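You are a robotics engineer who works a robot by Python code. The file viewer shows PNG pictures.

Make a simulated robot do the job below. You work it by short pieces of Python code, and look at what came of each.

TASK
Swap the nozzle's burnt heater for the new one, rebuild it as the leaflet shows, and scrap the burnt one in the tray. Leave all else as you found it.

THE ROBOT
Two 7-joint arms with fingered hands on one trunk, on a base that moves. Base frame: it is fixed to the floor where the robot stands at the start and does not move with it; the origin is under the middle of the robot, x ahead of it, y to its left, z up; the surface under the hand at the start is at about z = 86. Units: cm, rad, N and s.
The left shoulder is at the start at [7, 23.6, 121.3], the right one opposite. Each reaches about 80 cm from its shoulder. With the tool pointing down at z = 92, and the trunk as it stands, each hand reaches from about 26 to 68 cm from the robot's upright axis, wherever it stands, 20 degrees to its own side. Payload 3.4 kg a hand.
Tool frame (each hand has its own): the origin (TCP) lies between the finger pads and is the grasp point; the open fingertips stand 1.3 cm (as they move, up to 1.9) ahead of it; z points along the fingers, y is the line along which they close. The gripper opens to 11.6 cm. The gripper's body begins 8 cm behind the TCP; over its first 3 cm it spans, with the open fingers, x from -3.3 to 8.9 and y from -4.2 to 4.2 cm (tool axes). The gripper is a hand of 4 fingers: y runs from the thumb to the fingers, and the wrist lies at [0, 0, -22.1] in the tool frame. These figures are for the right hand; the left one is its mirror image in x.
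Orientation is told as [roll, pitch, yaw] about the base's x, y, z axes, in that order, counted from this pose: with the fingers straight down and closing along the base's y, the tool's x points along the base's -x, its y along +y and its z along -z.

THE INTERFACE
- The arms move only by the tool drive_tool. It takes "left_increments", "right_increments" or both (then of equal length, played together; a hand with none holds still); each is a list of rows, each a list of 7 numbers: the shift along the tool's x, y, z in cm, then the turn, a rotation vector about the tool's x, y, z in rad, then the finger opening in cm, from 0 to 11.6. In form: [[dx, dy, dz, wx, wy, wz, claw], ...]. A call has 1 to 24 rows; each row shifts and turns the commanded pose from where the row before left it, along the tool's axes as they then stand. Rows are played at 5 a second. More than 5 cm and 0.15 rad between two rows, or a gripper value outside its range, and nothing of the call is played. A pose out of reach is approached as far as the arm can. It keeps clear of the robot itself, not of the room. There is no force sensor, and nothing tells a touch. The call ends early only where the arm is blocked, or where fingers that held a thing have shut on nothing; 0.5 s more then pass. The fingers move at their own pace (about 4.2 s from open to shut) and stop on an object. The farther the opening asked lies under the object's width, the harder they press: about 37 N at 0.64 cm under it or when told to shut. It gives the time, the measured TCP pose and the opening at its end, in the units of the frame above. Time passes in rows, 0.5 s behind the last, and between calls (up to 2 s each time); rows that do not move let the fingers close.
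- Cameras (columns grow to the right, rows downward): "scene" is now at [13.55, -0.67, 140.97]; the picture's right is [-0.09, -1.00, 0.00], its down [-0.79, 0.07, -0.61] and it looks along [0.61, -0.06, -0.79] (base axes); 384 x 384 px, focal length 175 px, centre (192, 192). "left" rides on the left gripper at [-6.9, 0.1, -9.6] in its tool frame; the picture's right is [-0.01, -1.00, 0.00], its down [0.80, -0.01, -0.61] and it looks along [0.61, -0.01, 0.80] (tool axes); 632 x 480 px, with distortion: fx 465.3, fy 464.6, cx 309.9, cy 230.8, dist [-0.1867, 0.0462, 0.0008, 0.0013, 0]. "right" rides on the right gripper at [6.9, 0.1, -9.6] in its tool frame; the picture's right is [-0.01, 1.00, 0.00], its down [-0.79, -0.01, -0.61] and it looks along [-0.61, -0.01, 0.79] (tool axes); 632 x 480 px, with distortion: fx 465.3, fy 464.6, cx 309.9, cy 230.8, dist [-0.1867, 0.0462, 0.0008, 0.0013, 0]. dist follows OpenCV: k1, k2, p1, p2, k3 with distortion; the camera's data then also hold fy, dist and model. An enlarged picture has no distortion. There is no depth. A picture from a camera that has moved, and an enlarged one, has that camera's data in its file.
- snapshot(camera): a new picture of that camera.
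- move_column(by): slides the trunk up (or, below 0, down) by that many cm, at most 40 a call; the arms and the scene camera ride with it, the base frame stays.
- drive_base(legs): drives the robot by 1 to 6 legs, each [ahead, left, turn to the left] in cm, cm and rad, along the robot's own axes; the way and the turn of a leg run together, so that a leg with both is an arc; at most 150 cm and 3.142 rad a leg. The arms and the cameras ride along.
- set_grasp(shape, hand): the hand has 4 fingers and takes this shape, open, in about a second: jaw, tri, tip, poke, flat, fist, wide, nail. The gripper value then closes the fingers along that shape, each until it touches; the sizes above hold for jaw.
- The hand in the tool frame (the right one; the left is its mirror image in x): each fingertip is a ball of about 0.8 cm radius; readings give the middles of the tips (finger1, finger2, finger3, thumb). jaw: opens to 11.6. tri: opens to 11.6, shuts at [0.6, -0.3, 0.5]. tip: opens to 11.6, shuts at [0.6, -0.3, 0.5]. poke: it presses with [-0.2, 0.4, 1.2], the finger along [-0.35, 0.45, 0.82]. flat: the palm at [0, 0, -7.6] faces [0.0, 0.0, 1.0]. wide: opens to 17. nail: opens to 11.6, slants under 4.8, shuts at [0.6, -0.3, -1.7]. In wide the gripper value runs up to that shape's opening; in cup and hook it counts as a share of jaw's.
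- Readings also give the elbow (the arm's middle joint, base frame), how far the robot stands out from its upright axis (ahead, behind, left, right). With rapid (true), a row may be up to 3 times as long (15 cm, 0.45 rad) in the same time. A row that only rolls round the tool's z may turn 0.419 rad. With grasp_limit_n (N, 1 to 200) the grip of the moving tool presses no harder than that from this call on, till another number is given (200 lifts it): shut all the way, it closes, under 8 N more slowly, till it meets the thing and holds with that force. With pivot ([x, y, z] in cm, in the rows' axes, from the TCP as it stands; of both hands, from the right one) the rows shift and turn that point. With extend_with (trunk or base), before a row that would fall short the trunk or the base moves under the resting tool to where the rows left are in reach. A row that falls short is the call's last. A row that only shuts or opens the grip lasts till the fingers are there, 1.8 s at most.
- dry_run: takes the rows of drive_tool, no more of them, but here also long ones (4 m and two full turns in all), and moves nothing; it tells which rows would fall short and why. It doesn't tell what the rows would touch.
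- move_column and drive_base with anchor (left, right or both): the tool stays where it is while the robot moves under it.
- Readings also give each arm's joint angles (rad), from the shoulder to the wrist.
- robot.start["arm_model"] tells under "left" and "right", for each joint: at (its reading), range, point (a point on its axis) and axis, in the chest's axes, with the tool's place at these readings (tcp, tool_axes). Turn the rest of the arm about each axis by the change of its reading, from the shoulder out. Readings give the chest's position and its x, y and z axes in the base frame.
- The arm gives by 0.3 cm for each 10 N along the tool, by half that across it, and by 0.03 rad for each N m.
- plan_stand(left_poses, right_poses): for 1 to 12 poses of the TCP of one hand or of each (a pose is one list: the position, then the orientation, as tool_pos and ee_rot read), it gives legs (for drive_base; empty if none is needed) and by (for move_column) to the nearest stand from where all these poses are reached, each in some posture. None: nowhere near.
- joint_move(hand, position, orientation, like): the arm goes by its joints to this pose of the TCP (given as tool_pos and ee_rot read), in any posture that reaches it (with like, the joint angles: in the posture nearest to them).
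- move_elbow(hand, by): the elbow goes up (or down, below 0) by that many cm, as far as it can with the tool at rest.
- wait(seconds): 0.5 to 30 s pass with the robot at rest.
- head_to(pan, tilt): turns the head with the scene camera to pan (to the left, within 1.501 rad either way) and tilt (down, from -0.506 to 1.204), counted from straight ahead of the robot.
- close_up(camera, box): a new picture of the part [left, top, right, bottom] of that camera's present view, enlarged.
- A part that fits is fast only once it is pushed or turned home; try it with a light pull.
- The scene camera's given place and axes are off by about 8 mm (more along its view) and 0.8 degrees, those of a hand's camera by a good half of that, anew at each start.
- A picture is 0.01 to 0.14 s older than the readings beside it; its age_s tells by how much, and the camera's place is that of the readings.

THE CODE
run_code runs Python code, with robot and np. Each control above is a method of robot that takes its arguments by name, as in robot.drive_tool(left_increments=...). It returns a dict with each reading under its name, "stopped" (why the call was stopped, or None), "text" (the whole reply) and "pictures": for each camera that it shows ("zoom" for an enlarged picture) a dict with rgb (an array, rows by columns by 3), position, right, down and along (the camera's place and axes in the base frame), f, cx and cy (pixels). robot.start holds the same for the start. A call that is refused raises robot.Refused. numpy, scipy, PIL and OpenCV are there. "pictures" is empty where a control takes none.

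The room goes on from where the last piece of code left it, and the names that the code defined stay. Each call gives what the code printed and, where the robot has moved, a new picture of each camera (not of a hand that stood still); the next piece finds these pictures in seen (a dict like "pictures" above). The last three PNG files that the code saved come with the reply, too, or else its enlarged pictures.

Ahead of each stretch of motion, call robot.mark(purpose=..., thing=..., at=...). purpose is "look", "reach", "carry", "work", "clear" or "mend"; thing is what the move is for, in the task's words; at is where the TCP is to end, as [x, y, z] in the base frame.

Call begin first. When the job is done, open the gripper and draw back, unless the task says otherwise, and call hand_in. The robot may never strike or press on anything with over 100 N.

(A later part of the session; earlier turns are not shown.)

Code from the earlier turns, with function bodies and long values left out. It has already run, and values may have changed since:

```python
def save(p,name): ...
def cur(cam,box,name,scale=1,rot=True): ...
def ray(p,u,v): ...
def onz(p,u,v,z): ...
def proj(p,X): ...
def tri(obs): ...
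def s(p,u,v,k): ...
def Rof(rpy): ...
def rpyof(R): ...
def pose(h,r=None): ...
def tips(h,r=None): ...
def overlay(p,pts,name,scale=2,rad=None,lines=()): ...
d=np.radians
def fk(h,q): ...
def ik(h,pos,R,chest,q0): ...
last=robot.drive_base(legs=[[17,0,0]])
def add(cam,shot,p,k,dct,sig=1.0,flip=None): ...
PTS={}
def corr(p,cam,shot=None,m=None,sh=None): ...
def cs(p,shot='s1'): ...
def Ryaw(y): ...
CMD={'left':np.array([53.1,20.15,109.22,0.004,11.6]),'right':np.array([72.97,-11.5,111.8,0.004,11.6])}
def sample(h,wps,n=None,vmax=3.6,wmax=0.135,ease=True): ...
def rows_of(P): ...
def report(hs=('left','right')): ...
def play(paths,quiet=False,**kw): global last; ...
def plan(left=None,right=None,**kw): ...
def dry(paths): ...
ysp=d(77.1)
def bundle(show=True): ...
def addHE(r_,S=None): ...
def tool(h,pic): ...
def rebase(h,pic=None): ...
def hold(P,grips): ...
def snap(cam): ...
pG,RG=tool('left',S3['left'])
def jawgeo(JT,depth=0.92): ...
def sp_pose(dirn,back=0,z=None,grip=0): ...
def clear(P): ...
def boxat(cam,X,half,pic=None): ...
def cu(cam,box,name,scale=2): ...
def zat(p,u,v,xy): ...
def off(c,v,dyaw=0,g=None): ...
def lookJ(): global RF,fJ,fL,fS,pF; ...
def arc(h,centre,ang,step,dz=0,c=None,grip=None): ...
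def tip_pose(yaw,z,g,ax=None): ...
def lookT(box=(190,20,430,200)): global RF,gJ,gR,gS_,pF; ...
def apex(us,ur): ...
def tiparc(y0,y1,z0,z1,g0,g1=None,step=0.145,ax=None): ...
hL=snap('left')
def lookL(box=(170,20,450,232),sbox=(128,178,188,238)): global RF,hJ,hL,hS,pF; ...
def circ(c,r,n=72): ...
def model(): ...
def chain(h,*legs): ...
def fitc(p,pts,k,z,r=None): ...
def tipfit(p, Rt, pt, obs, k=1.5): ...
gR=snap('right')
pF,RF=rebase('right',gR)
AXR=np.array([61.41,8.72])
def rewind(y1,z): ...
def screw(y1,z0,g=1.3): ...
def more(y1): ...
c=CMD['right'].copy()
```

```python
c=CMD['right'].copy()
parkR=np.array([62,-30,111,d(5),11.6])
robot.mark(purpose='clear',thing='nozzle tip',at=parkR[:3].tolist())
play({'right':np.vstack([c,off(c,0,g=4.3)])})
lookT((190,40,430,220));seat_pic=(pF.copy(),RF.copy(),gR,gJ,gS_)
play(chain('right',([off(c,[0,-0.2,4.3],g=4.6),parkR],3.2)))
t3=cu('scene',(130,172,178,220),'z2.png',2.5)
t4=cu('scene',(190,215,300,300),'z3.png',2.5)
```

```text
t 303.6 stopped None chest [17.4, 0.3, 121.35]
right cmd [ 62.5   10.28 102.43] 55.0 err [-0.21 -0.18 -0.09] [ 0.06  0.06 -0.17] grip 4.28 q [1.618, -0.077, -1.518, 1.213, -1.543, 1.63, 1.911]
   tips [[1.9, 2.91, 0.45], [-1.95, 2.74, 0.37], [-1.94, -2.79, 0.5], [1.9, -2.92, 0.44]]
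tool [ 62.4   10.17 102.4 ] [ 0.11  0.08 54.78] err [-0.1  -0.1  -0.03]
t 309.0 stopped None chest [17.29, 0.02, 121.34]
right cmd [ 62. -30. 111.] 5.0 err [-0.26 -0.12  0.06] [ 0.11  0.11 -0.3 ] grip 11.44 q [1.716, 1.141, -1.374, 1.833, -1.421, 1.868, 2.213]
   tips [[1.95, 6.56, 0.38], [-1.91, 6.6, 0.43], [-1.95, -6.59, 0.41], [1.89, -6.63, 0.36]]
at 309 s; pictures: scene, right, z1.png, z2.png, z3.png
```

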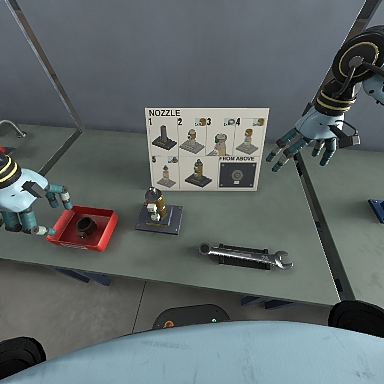

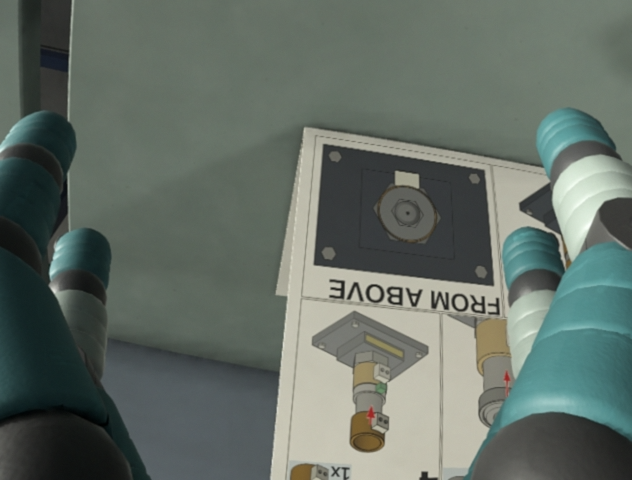

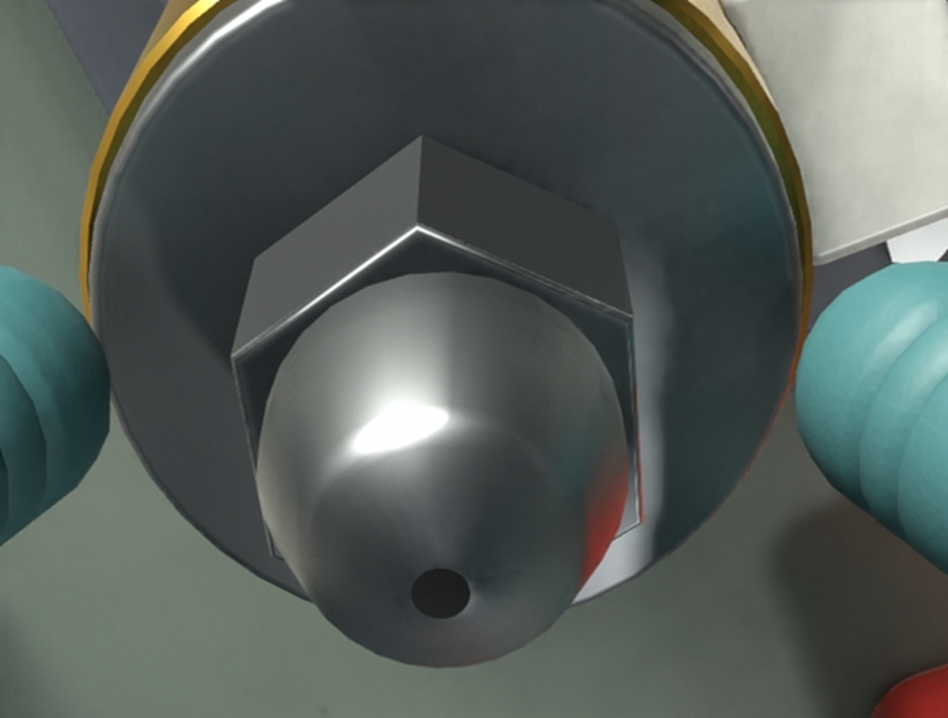

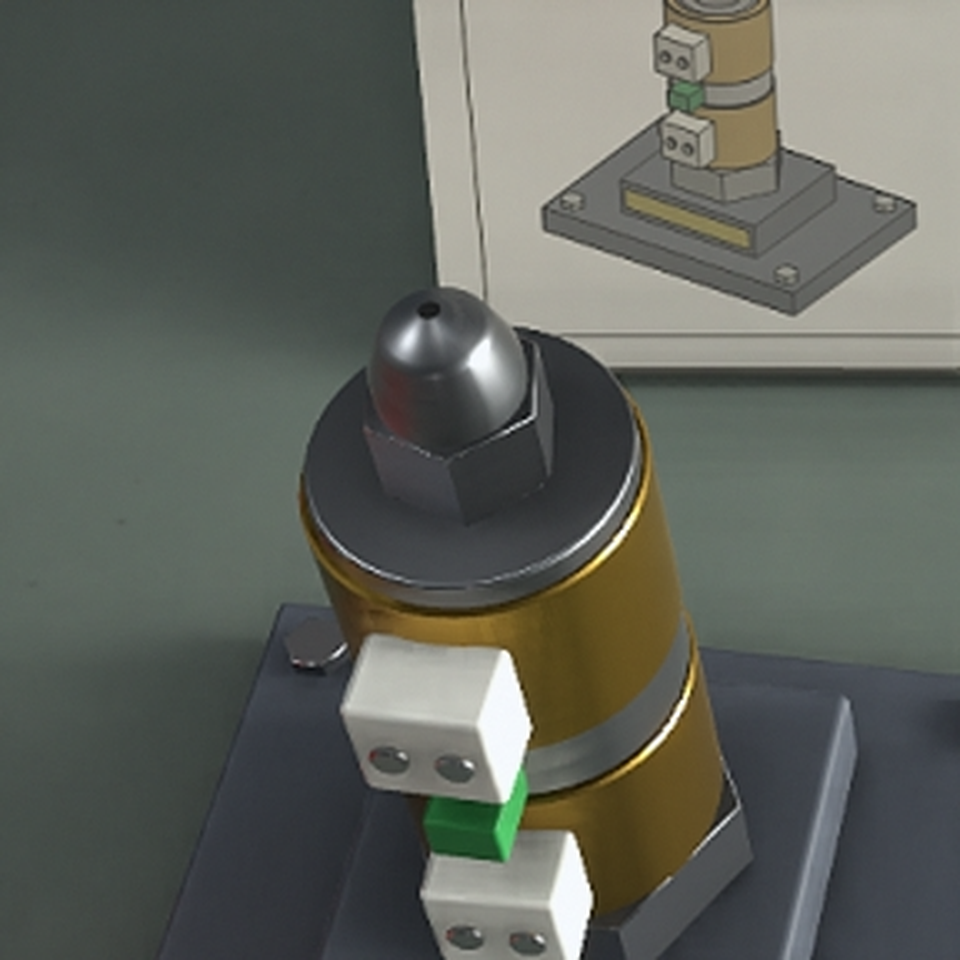

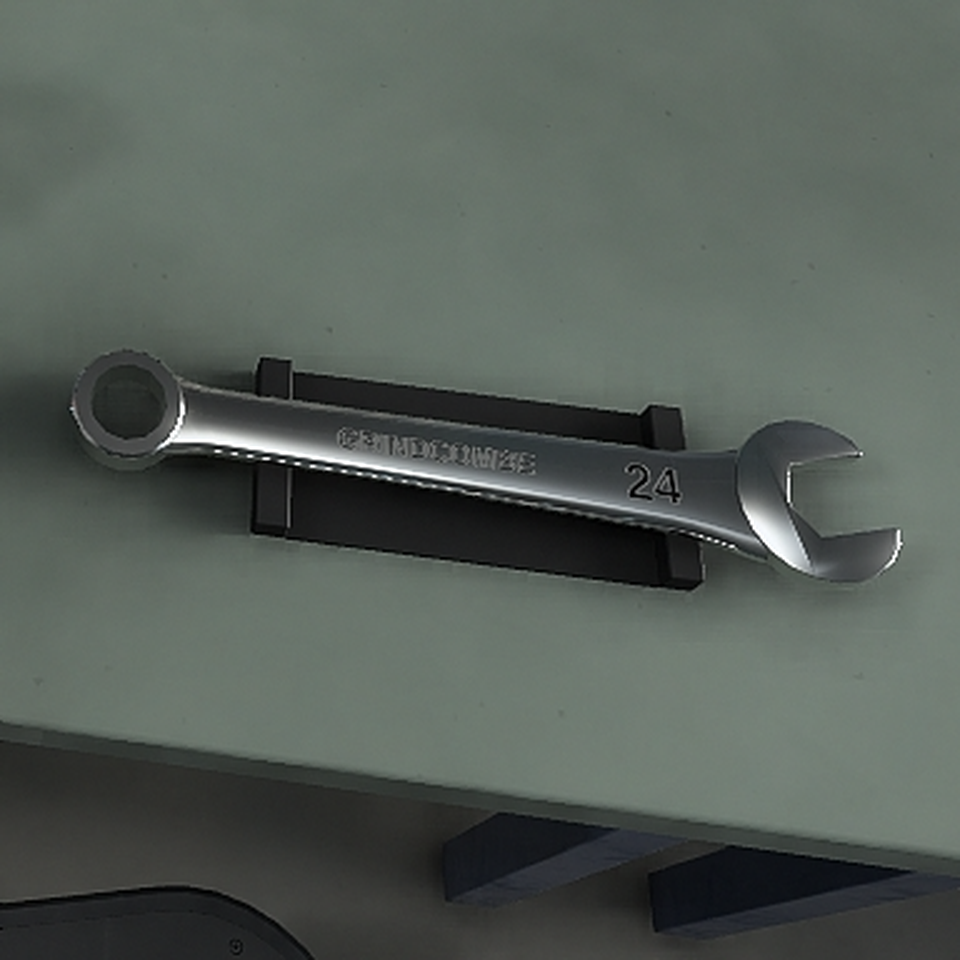

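```python
x_,_=tipfit(seat_pic[3],seat_pic[1],seat_pic[0],dict(apex=(440,594),tn=(418,225),bn=(421,135),tl=(231,356),tr=(634,318),bl=(255,260),tfl=(272,555),tfr=(641,521)))
HEXY=rpyof(seat_pic[1])[2]-x_[5];print('hex corner direction',np.degrees(HEXY))
p4=corr(t4,'scene')
sh=[onz(p4,u/2.5,v/2.5,PTS[n][2])-PTS[n] for n,(u,v) in dict(ring=(128,401),j1=(789,468),j2=(862,454),j3=(824,540),j4=(898,528),k1=(329,329)).items()];print(np.array(sh))
g2=pG+(sh[0]+np.mean(sh[1:5],0))/2;g2[2]=88.1;print(g2)
rebase('left',snap('left'))
robot.mark(purpose='reach',thing='spanner',at=g2.tolist())
P=chain('left',([[48,5,102,ysp,4.8],[g2[0],g2[1]+1.5,95,ysp,4.5],[*g2[:2],91,ysp,4.4]],3.5))
play(P)
lookL((190,200,430,420),(200,225,300,300))
```

```text
hex top in tool [ 1.67 -0.13  0.26] rot [ 0.5  -1.02 -5.32] stub [ 1.61 -0.16  3.56] world stub [61.59  8.77 98.84] world hex [ 61.55   8.74 102.14] rms 0.82
hex corner direction 60.099424943175386
[[ 0.3   0.11  0.  ]
 [-0.11  0.24  0.  ]
 [ 0.    0.13  0.  ]
 [-0.07  0.18  0.  ]
 [-0.01  0.14  0.  ]
 [ 0.01  0.05  0.  ]]
[ 45.88 -16.6   88.1 ]
t 313.3 stopped None chest [17.31, -0.25, 121.24]
left cmd [ 45.88 -16.6   91.  ] 77.1 err [0.18 0.09 0.14] [ 0.23 -0.17 -0.04] grip 4.43 q [1.485, -0.283, -1.754, 1.489, -1.639, 1.407, 1.555]
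   tips [[-1.95, 3.04, 0.44], [1.9, 3.07, 0.5], [1.9, -3.0, 0.43], [-1.87, -3.03, 0.5]]
tool [ 46.07 -16.52  91.2 ] [ 0.19 -0.17 77.15] err [0.19 0.08 0.2 ]
at 313 s; pictures: scene, left, z1.png, z2.png
```

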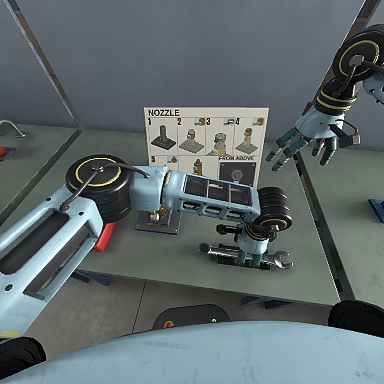

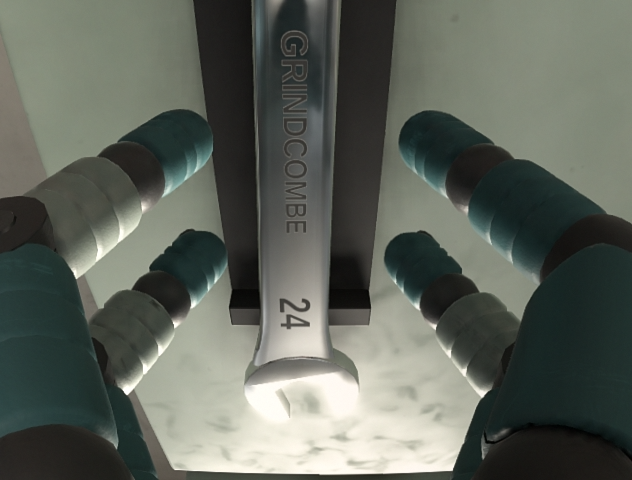

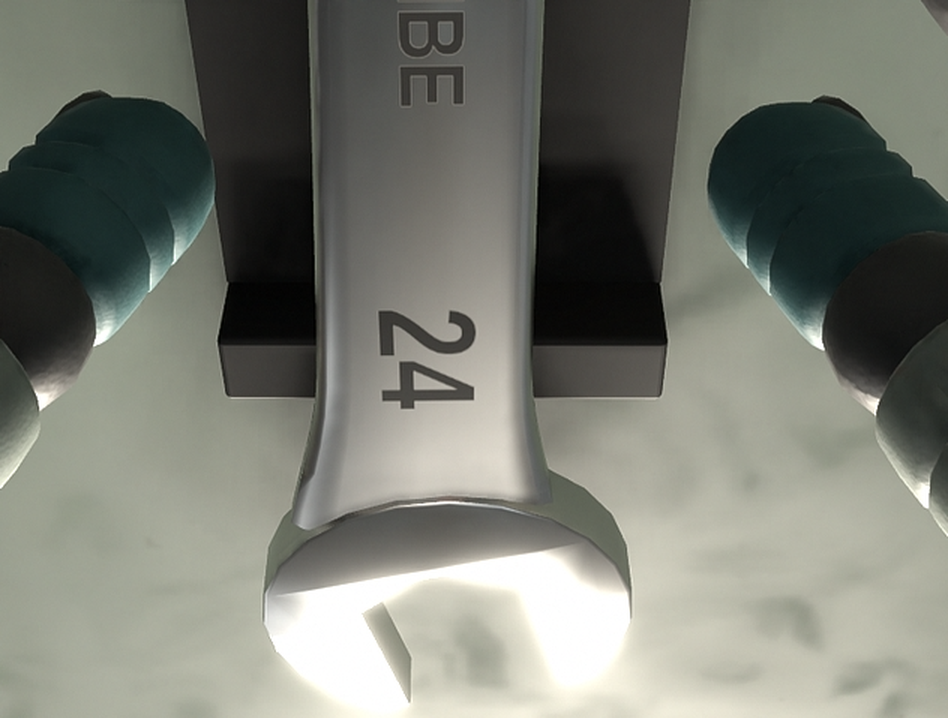

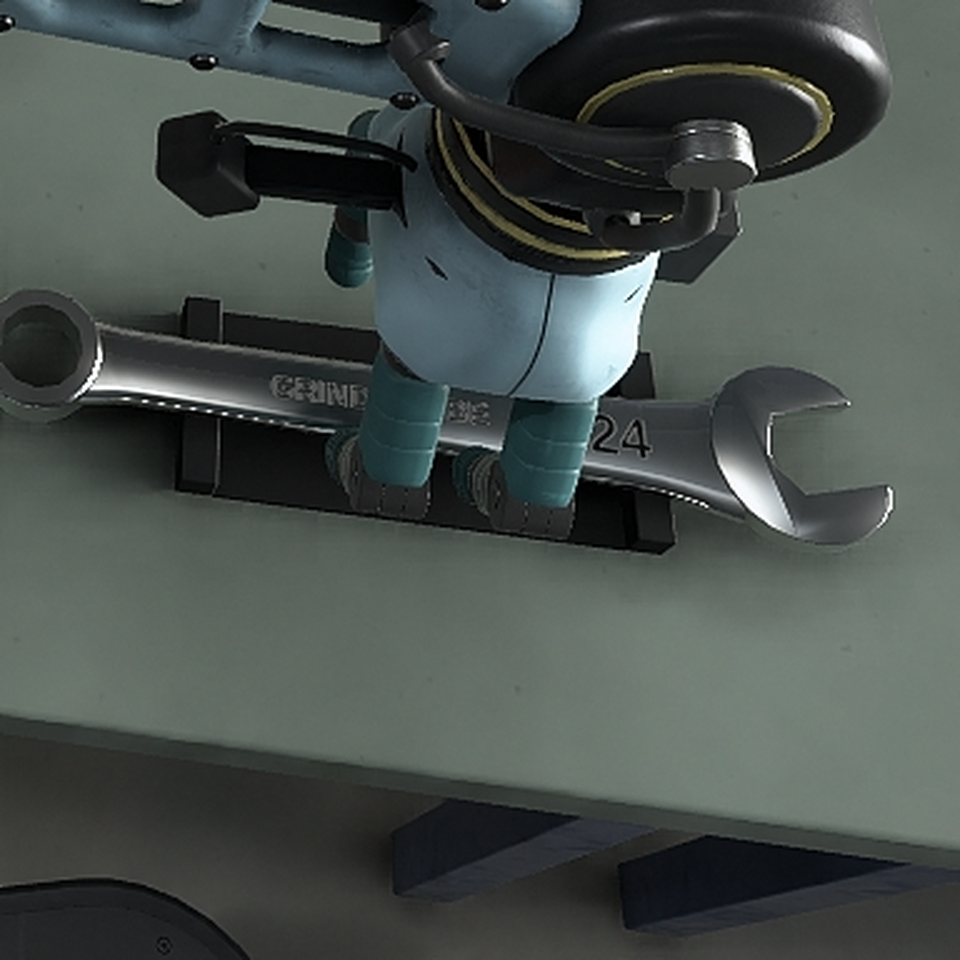

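```python
rebase('left',hL);c=CMD['left'].copy()
w=off(c,RF@np.array([0,0.3,0]),d(-0.4),g=4.0);w[2]=88.1
play(hold(plan(left=[w],vmax=1.3),[0,0]))
S3b=snap('left');addHE(last,{'left':S3b});pG2,RG2=rebase('left',S3b);print(pG2,np.degrees(rpyof(RG2)))
spanner_home3=CMD['left'].copy()
dJ=cu('left',[190,330,430,480],'z1.png',1.5)
dS=cu('scene',[245,230,305,290],'z2.png')
```

```text
t 316.5 stopped None chest [17.34, -0.26, 121.24]
left cmd [ 45.78 -16.45  88.1 ] 76.7 err [-0.06 -0.24 -0.23] [ 0.29  0.06 -0.27] grip 1.16 q [1.433, -0.295, -1.819, 1.464, -1.681, 1.347, 1.548]
   tips [[-1.88, 0.44, -0.01], [1.87, 0.0, -0.32], [1.91, -0.71, 0.24], [-1.96, -0.43, 0.02]]
[ 45.64 -16.5   87.86] [ 0.26  0.13 76.45]
at 317 s; pictures: scene, left, z1.png, z2.png
```

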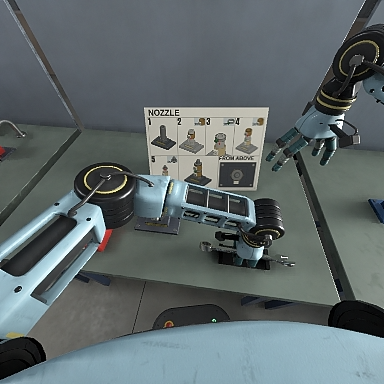

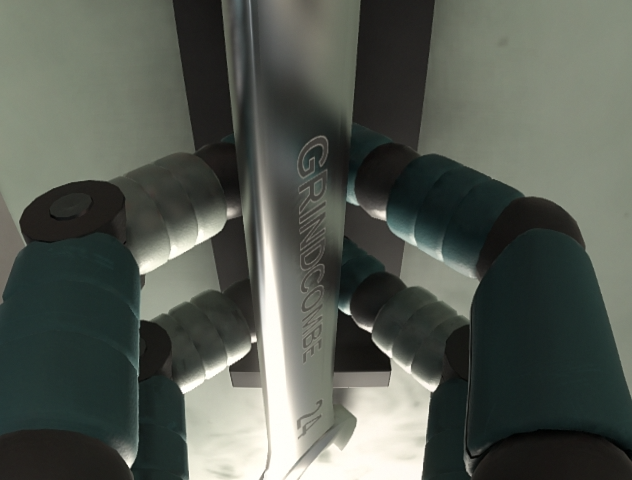

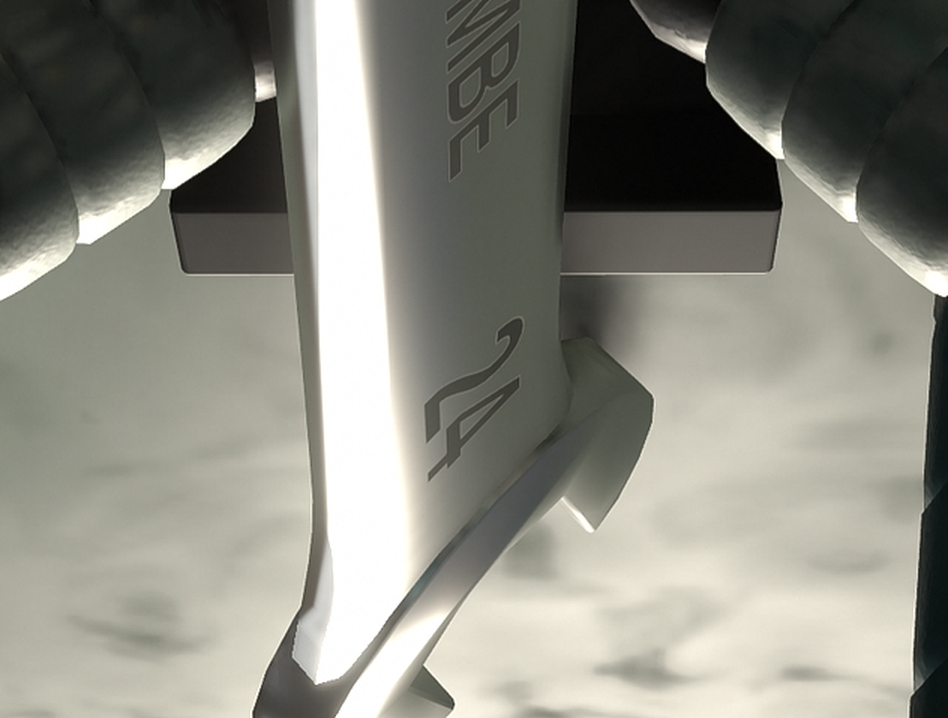

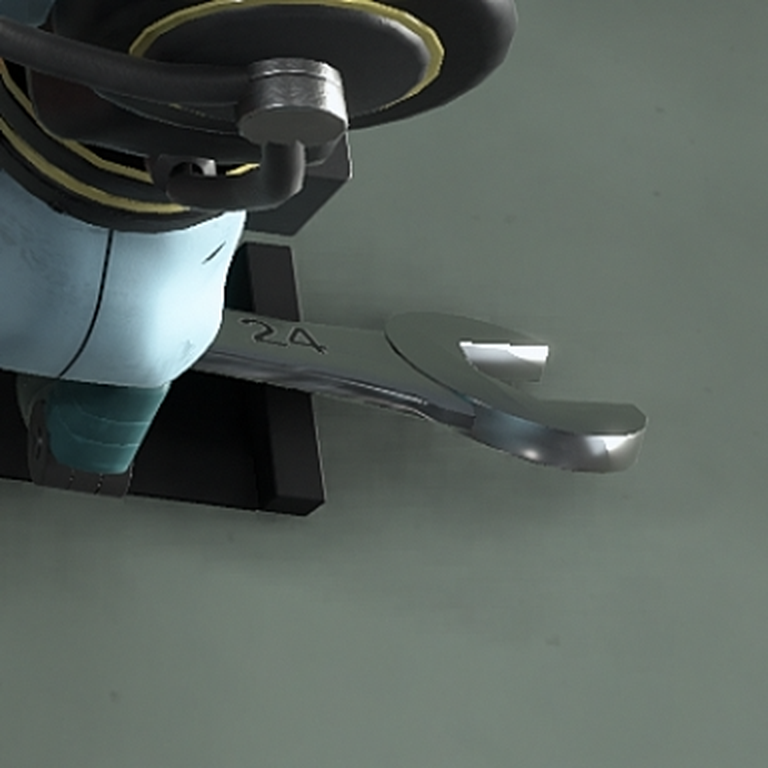

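```python
c=CMD['left'].copy()
robot.mark(purpose='mend',thing='spanner',at=c[:3].tolist())
play({'left':np.vstack([c]+[off(c,0,g=g) for g in (1.25,1.6,1.95)])})
dJ=cu('left',[190,300,430,480],'z1.png',1.5)
dS=cu('scene',[245,230,305,290],'z2.png')
```

```text
t 318.1 stopped None chest [17.3, -0.25, 121.24]
left cmd [ 45.64 -16.5   87.86] 76.7 err [ 0.16 -0.04  0.2 ] [ 0.17  0.17 -0.27] grip 1.97 q [1.435, -0.293, -1.817, 1.466, -1.681, 1.349, 1.548]
   tips [[-1.93, 1.82, 0.48], [1.86, 1.84, 0.49], [1.87, -1.76, 0.49], [-1.91, -1.85, 0.44]]
at 318 s; pictures: scene, left, z1.png, z2.png
```

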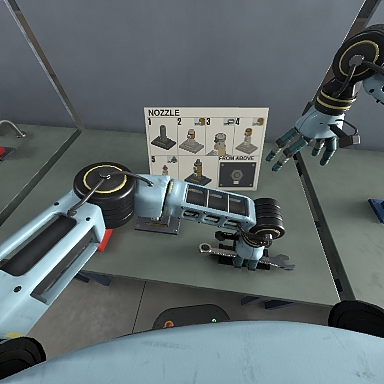

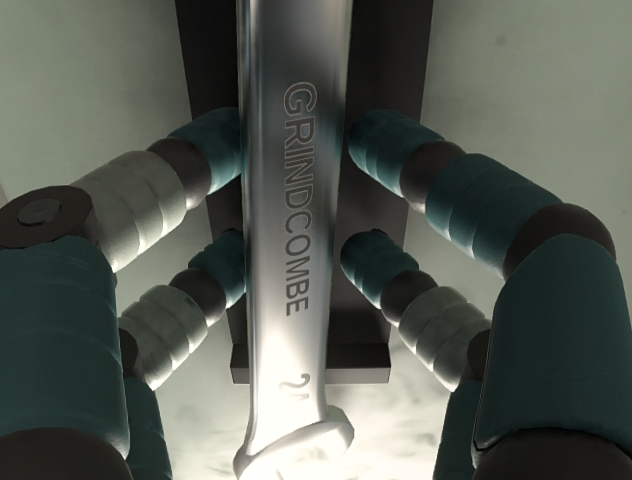

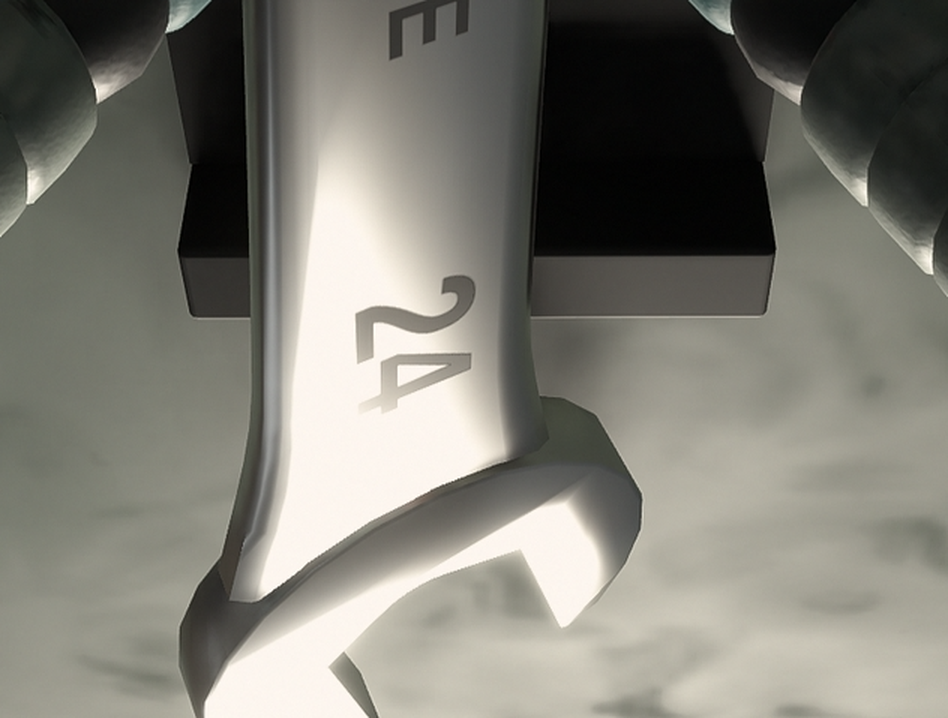

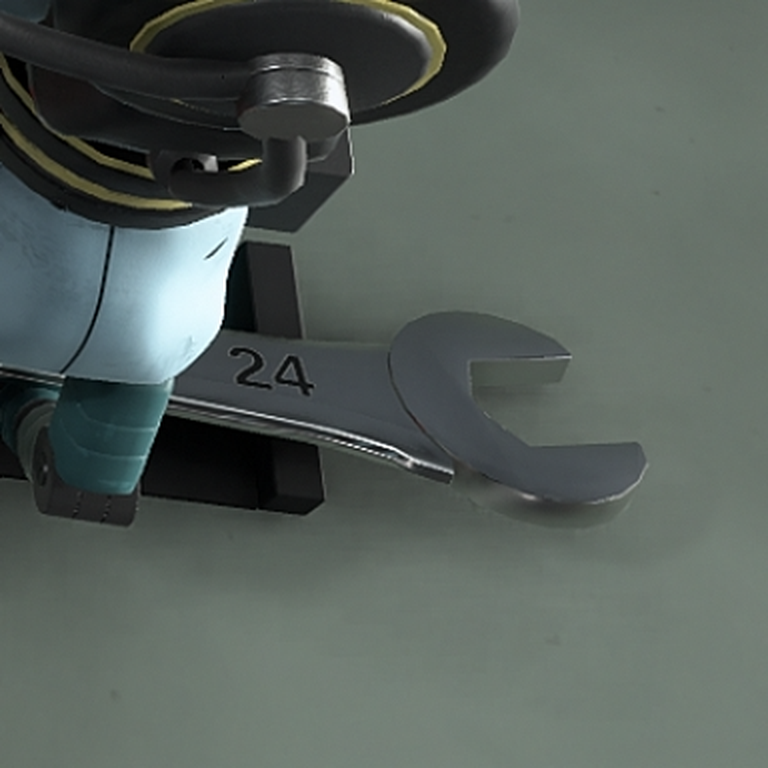

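```python
c=CMD['left'].copy()
play({'left':np.vstack([c]+[off(c,0,g=g) for g in (2.35,2.75,3.15,3.55,4.0,4.6)])})
lookL((190,200,430,480),(190,215,305,300))
```

```text
t 320.1 stopped None chest [17.32, -0.25, 121.24]
left cmd [ 45.64 -16.5   87.86] 76.7 err [ 0.18 -0.04  0.22] [ 0.29  0.17 -0.27] grip 4.56 q [1.435, -0.293, -1.815, 1.466, -1.679, 1.349, 1.548]
   tips [[-1.94, 3.07, 0.5], [1.92, 3.15, 0.4], [1.88, -3.19, 0.57], [-1.9, -3.05, 0.58]]
tool [ 45.73 -16.5   88.04] [ 0.35  0.12 76.51] err [0.1  0.   0.19]
at 320 s; pictures: scene, left, z1.png, z2.png
```

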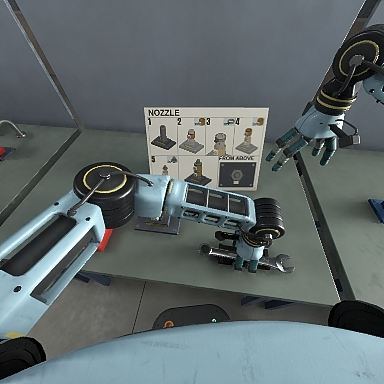

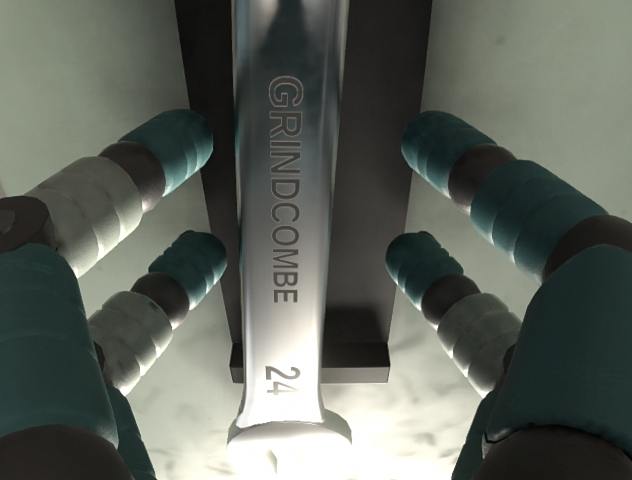

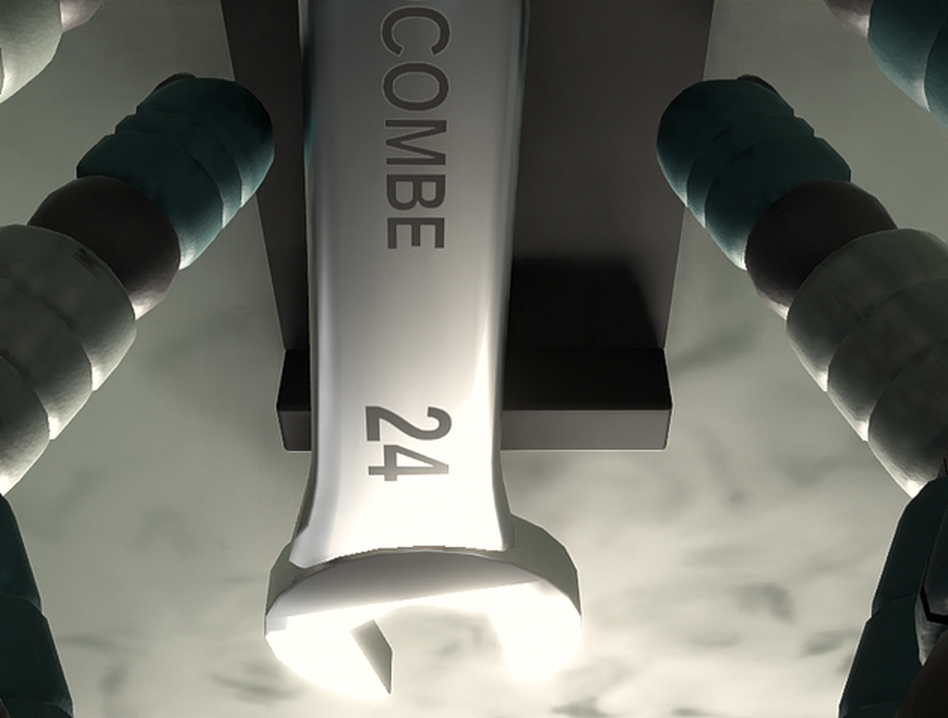

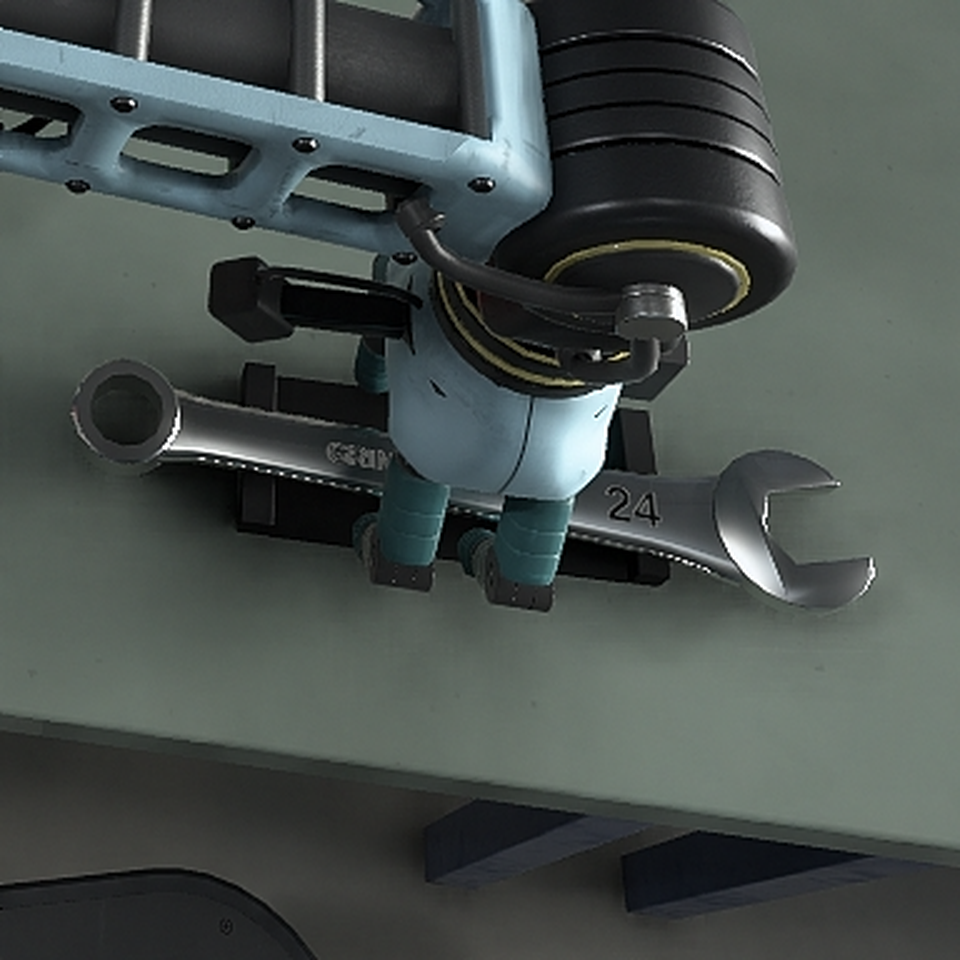

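```python
pl=corr(hL,'left');M=[]
for uv in [((232,50),(346,50)),((236,150),(336,150)),((242,300),(326,300))]:
    A_,B_=[RF.T@(onz(pl,u,v,87.65)-pF) for u,v in uv];M.append((A_+B_)/2)
M=np.array(M);k_,y0=np.polyfit(M[:,0],M[:,1],1);print(M,np.degrees(k_),y0)
rebase('left',hL);c=CMD['left'].copy()
w=off(c,RF@np.array([0.2,y0-0.05,0]),-k_,g=3.3);w[2]=88.24
play(plan(left=[w],vmax=0.4))
lookL((190,200,430,480),(190,215,305,300))
```

```text
[[-4.07  0.35  0.39]
 [-1.67  0.45  0.39]
 [ 3.43  0.61  0.41]] 1.9266387513958798 0.4942380502573496
t 321.0 stopped None chest [17.32, -0.25, 121.24]
left cmd [ 45.26 -16.59  88.24] 74.8 err [ 0.07 -0.08  0.08] [ 0.34  0.17 -0.  ] grip 3.43 q [1.438, -0.295, -1.813, 1.48, -1.677, 1.354, 1.532]
   tips [[-1.81, 2.43, 0.36], [1.87, 2.5, 0.54], [1.9, -2.42, 0.37], [-1.87, -2.51, 0.44]]
tool [ 45.07 -16.56  88.25] [ 0.37  0.11 74.7 ] err [-0.19  0.03  0.01]
at 321 s; pictures: scene, left, z1.png, z2.png
```

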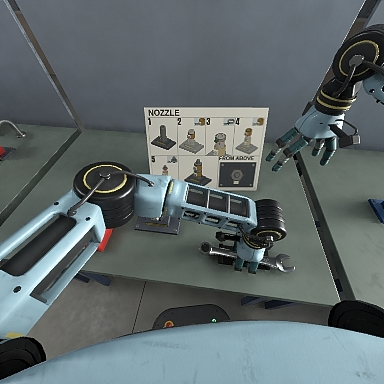

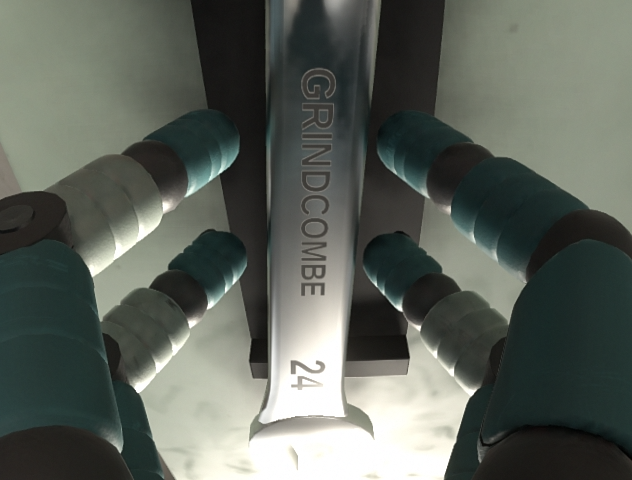

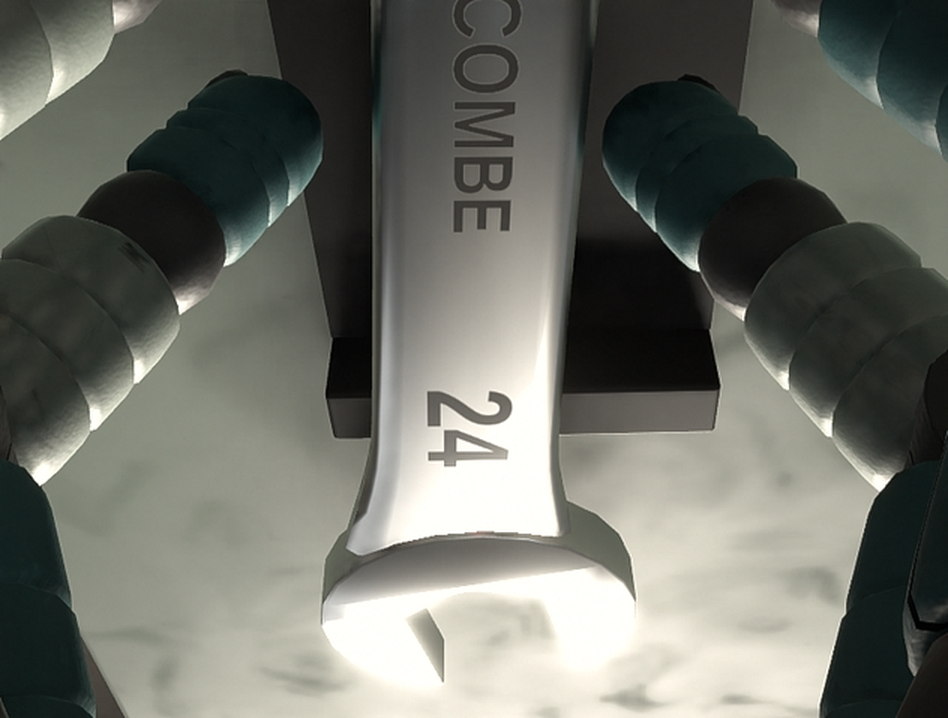

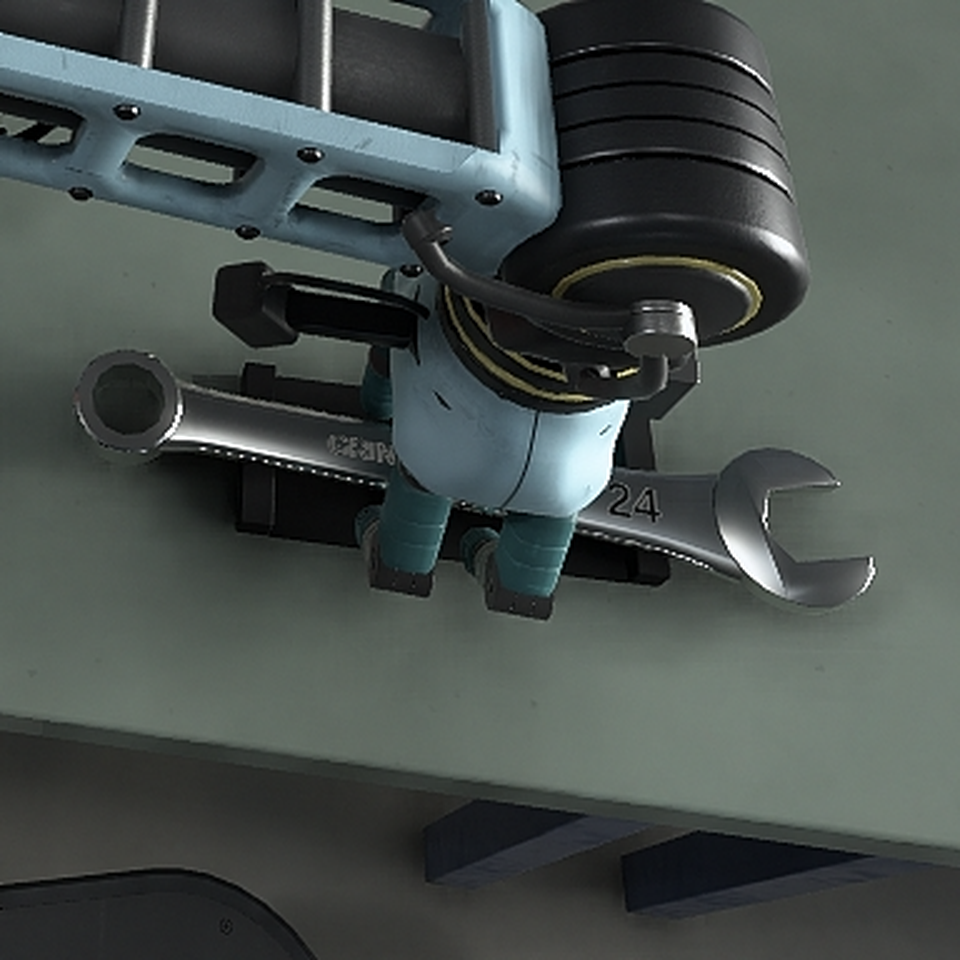

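```python
rebase('left',hL);c=CMD['left'].copy()
w=off(c,RF@np.array([0,-0.13,0]),d(-0.3),g=2.9)
play({'left':np.vstack([c,w]+[off(w,0,g=g) for g in (2.4,1.9,1.3)])})
S3b=snap('left');addHE(last,{'left':S3b});pG2,RG2=rebase('left',S3b);print(pG2,np.degrees(rpyof(RG2)))
dJ=cu('left',[190,330,430,480],'z1.png',1.5)
dS=cu('scene',[245,230,305,290],'z2.png')
```

```text
t 322.2 stopped None chest [17.32, -0.26, 121.24]
left cmd [ 45.19 -16.6   88.24] 74.5 err [ 0.23 -0.09  0.16] [0.4  0.11 0.24] grip 2.72 q [1.436, -0.297, -1.815, 1.473, -1.677, 1.351, 1.525]
   tips [[-1.93, 1.64, 0.26], [1.91, 1.67, 0.33], [1.89, -1.77, 0.34], [-1.89, -1.73, 0.27]]
[ 45.23 -16.7   88.18] [ 0.45  0.21 74.74]
at 322 s; pictures: scene, left, z1.png, z2.png
```

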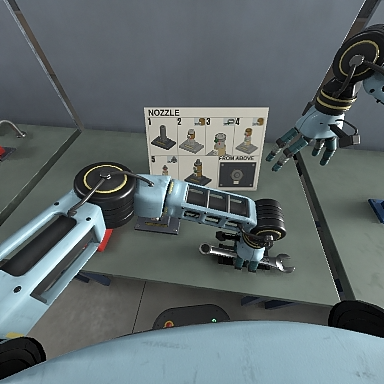

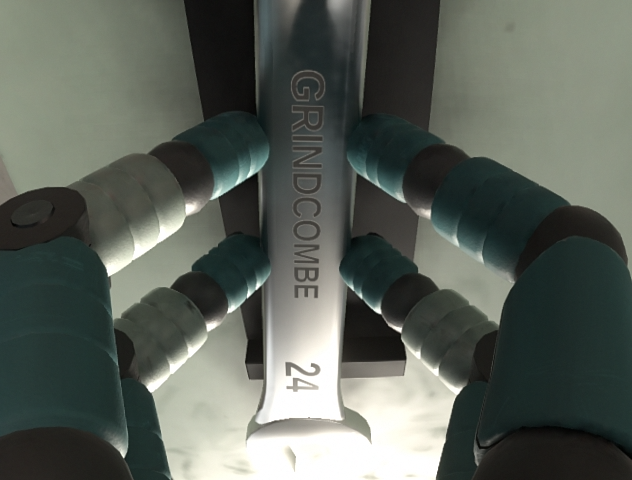

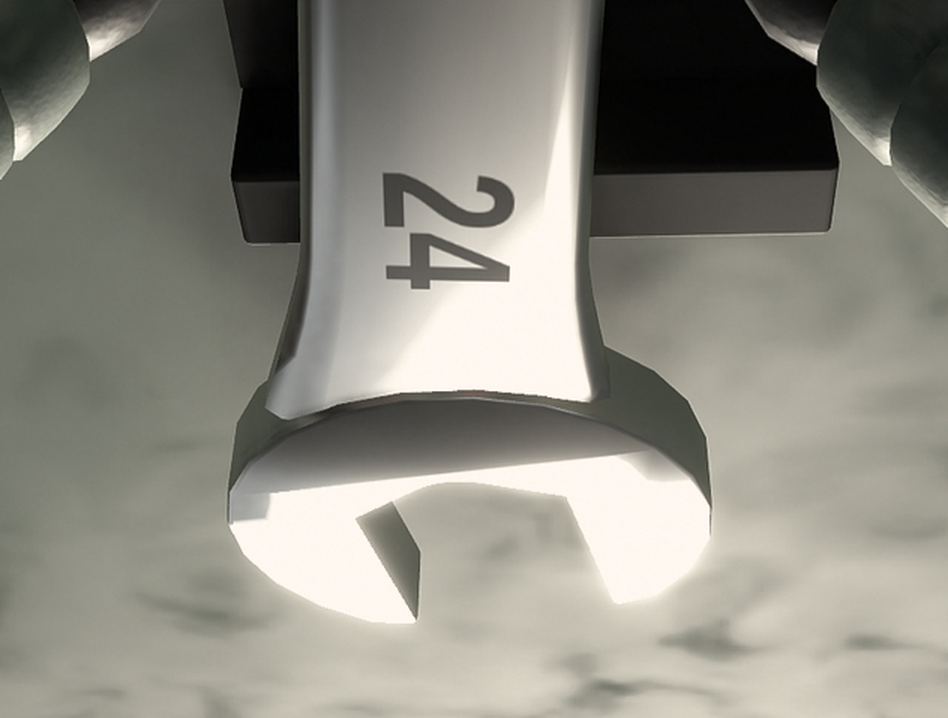

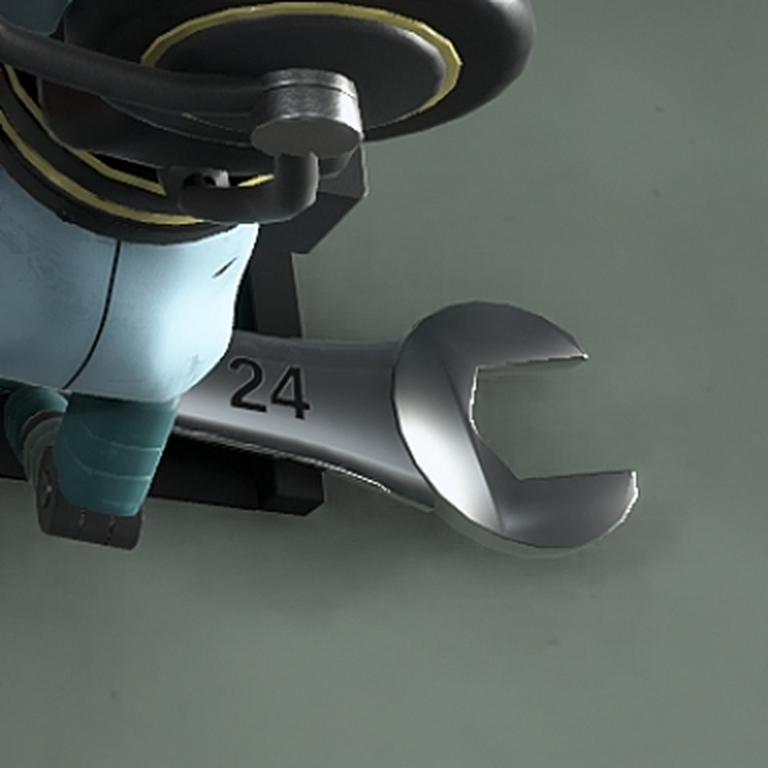

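```python
JT={}
for n,(us,ul) in dict(j1=((478,366),(566,497)),j2=((587,356),(615,603)),j3=((521,479),(356,518)),j4=((633,471),(415,623))).items():
    X,e=tri([s(corr(dS,'scene'),*us,2),s(corr(dJ,'left'),*ul,1.5)]);JT[n]=RG2.T@(X-pG2);print(n,JT[n],np.round(e,3))
JC,JU=jawgeo(JT);print(JC,np.degrees(np.arctan2(JU[1],JU[0])))
AX=np.array([61.42,8.75]);ZHEX=101.95;g=1.3;DIR=d(-60)
pre2=sp_pose(DIR,4.7,grip=g);print(pre2)
P=plan(left=[[45.3,-16.2,93.5,d(75),g],[47,8,103,d(84),g],[53,26,105,d(100),g],off(pre2,[-0.4,0.7,1.0]),pre2],vmax=3.4)
cl=clear(P['left']);print(cl);assert cl[:-4].min()>1.5
robot.mark(purpose='carry',thing='spanner',at=sp_pose(DIR)[:3].tolist())
play(P);lookJ()
```

```text
j1 [11.78 -1.34 -0.03] [0.07 0.07]
j2 [14.34 -2.04 -0.01] [0.07 0.07]
j3 [12.47  1.02  0.08] [0.04 0.04]
j4 [14.99  0.39  0.06] [0.03 0.03]
[13.02 -0.39  0.02] -14.716661454370623
[ 55.26  25.27 101.97   1.84   1.3 ]
[6.79 6.78 6.71 7.17 7.5  7.84 7.99 6.85 6.95 7.71 7.25 7.26 7.04 7.28 6.13 5.22 4.31 2.33 0.8  0.09]
t 327.3 stopped None chest [17.42, -0.04, 121.41]
left cmd [ 55.26  25.27 101.97] 105.3 err [ 0.11  0.2  -0.08] [ 0.   -0.06 -0.26] grip 2.7 q [1.628, 1.239, -1.541, 2.206, -1.504, 1.627, 1.227]
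   tips [[-1.93, 1.64, 0.26], [1.91, 1.67, 0.33], [1.89, -1.77, 0.34], [-1.89, -1.73, 0.27]]
tool [ 55.15  25.32 101.89] [  0.12  -0.06 105.03] err [-0.1   0.04 -0.08]
at 327 s; pictures: scene, left, z1.png, z2.png
```

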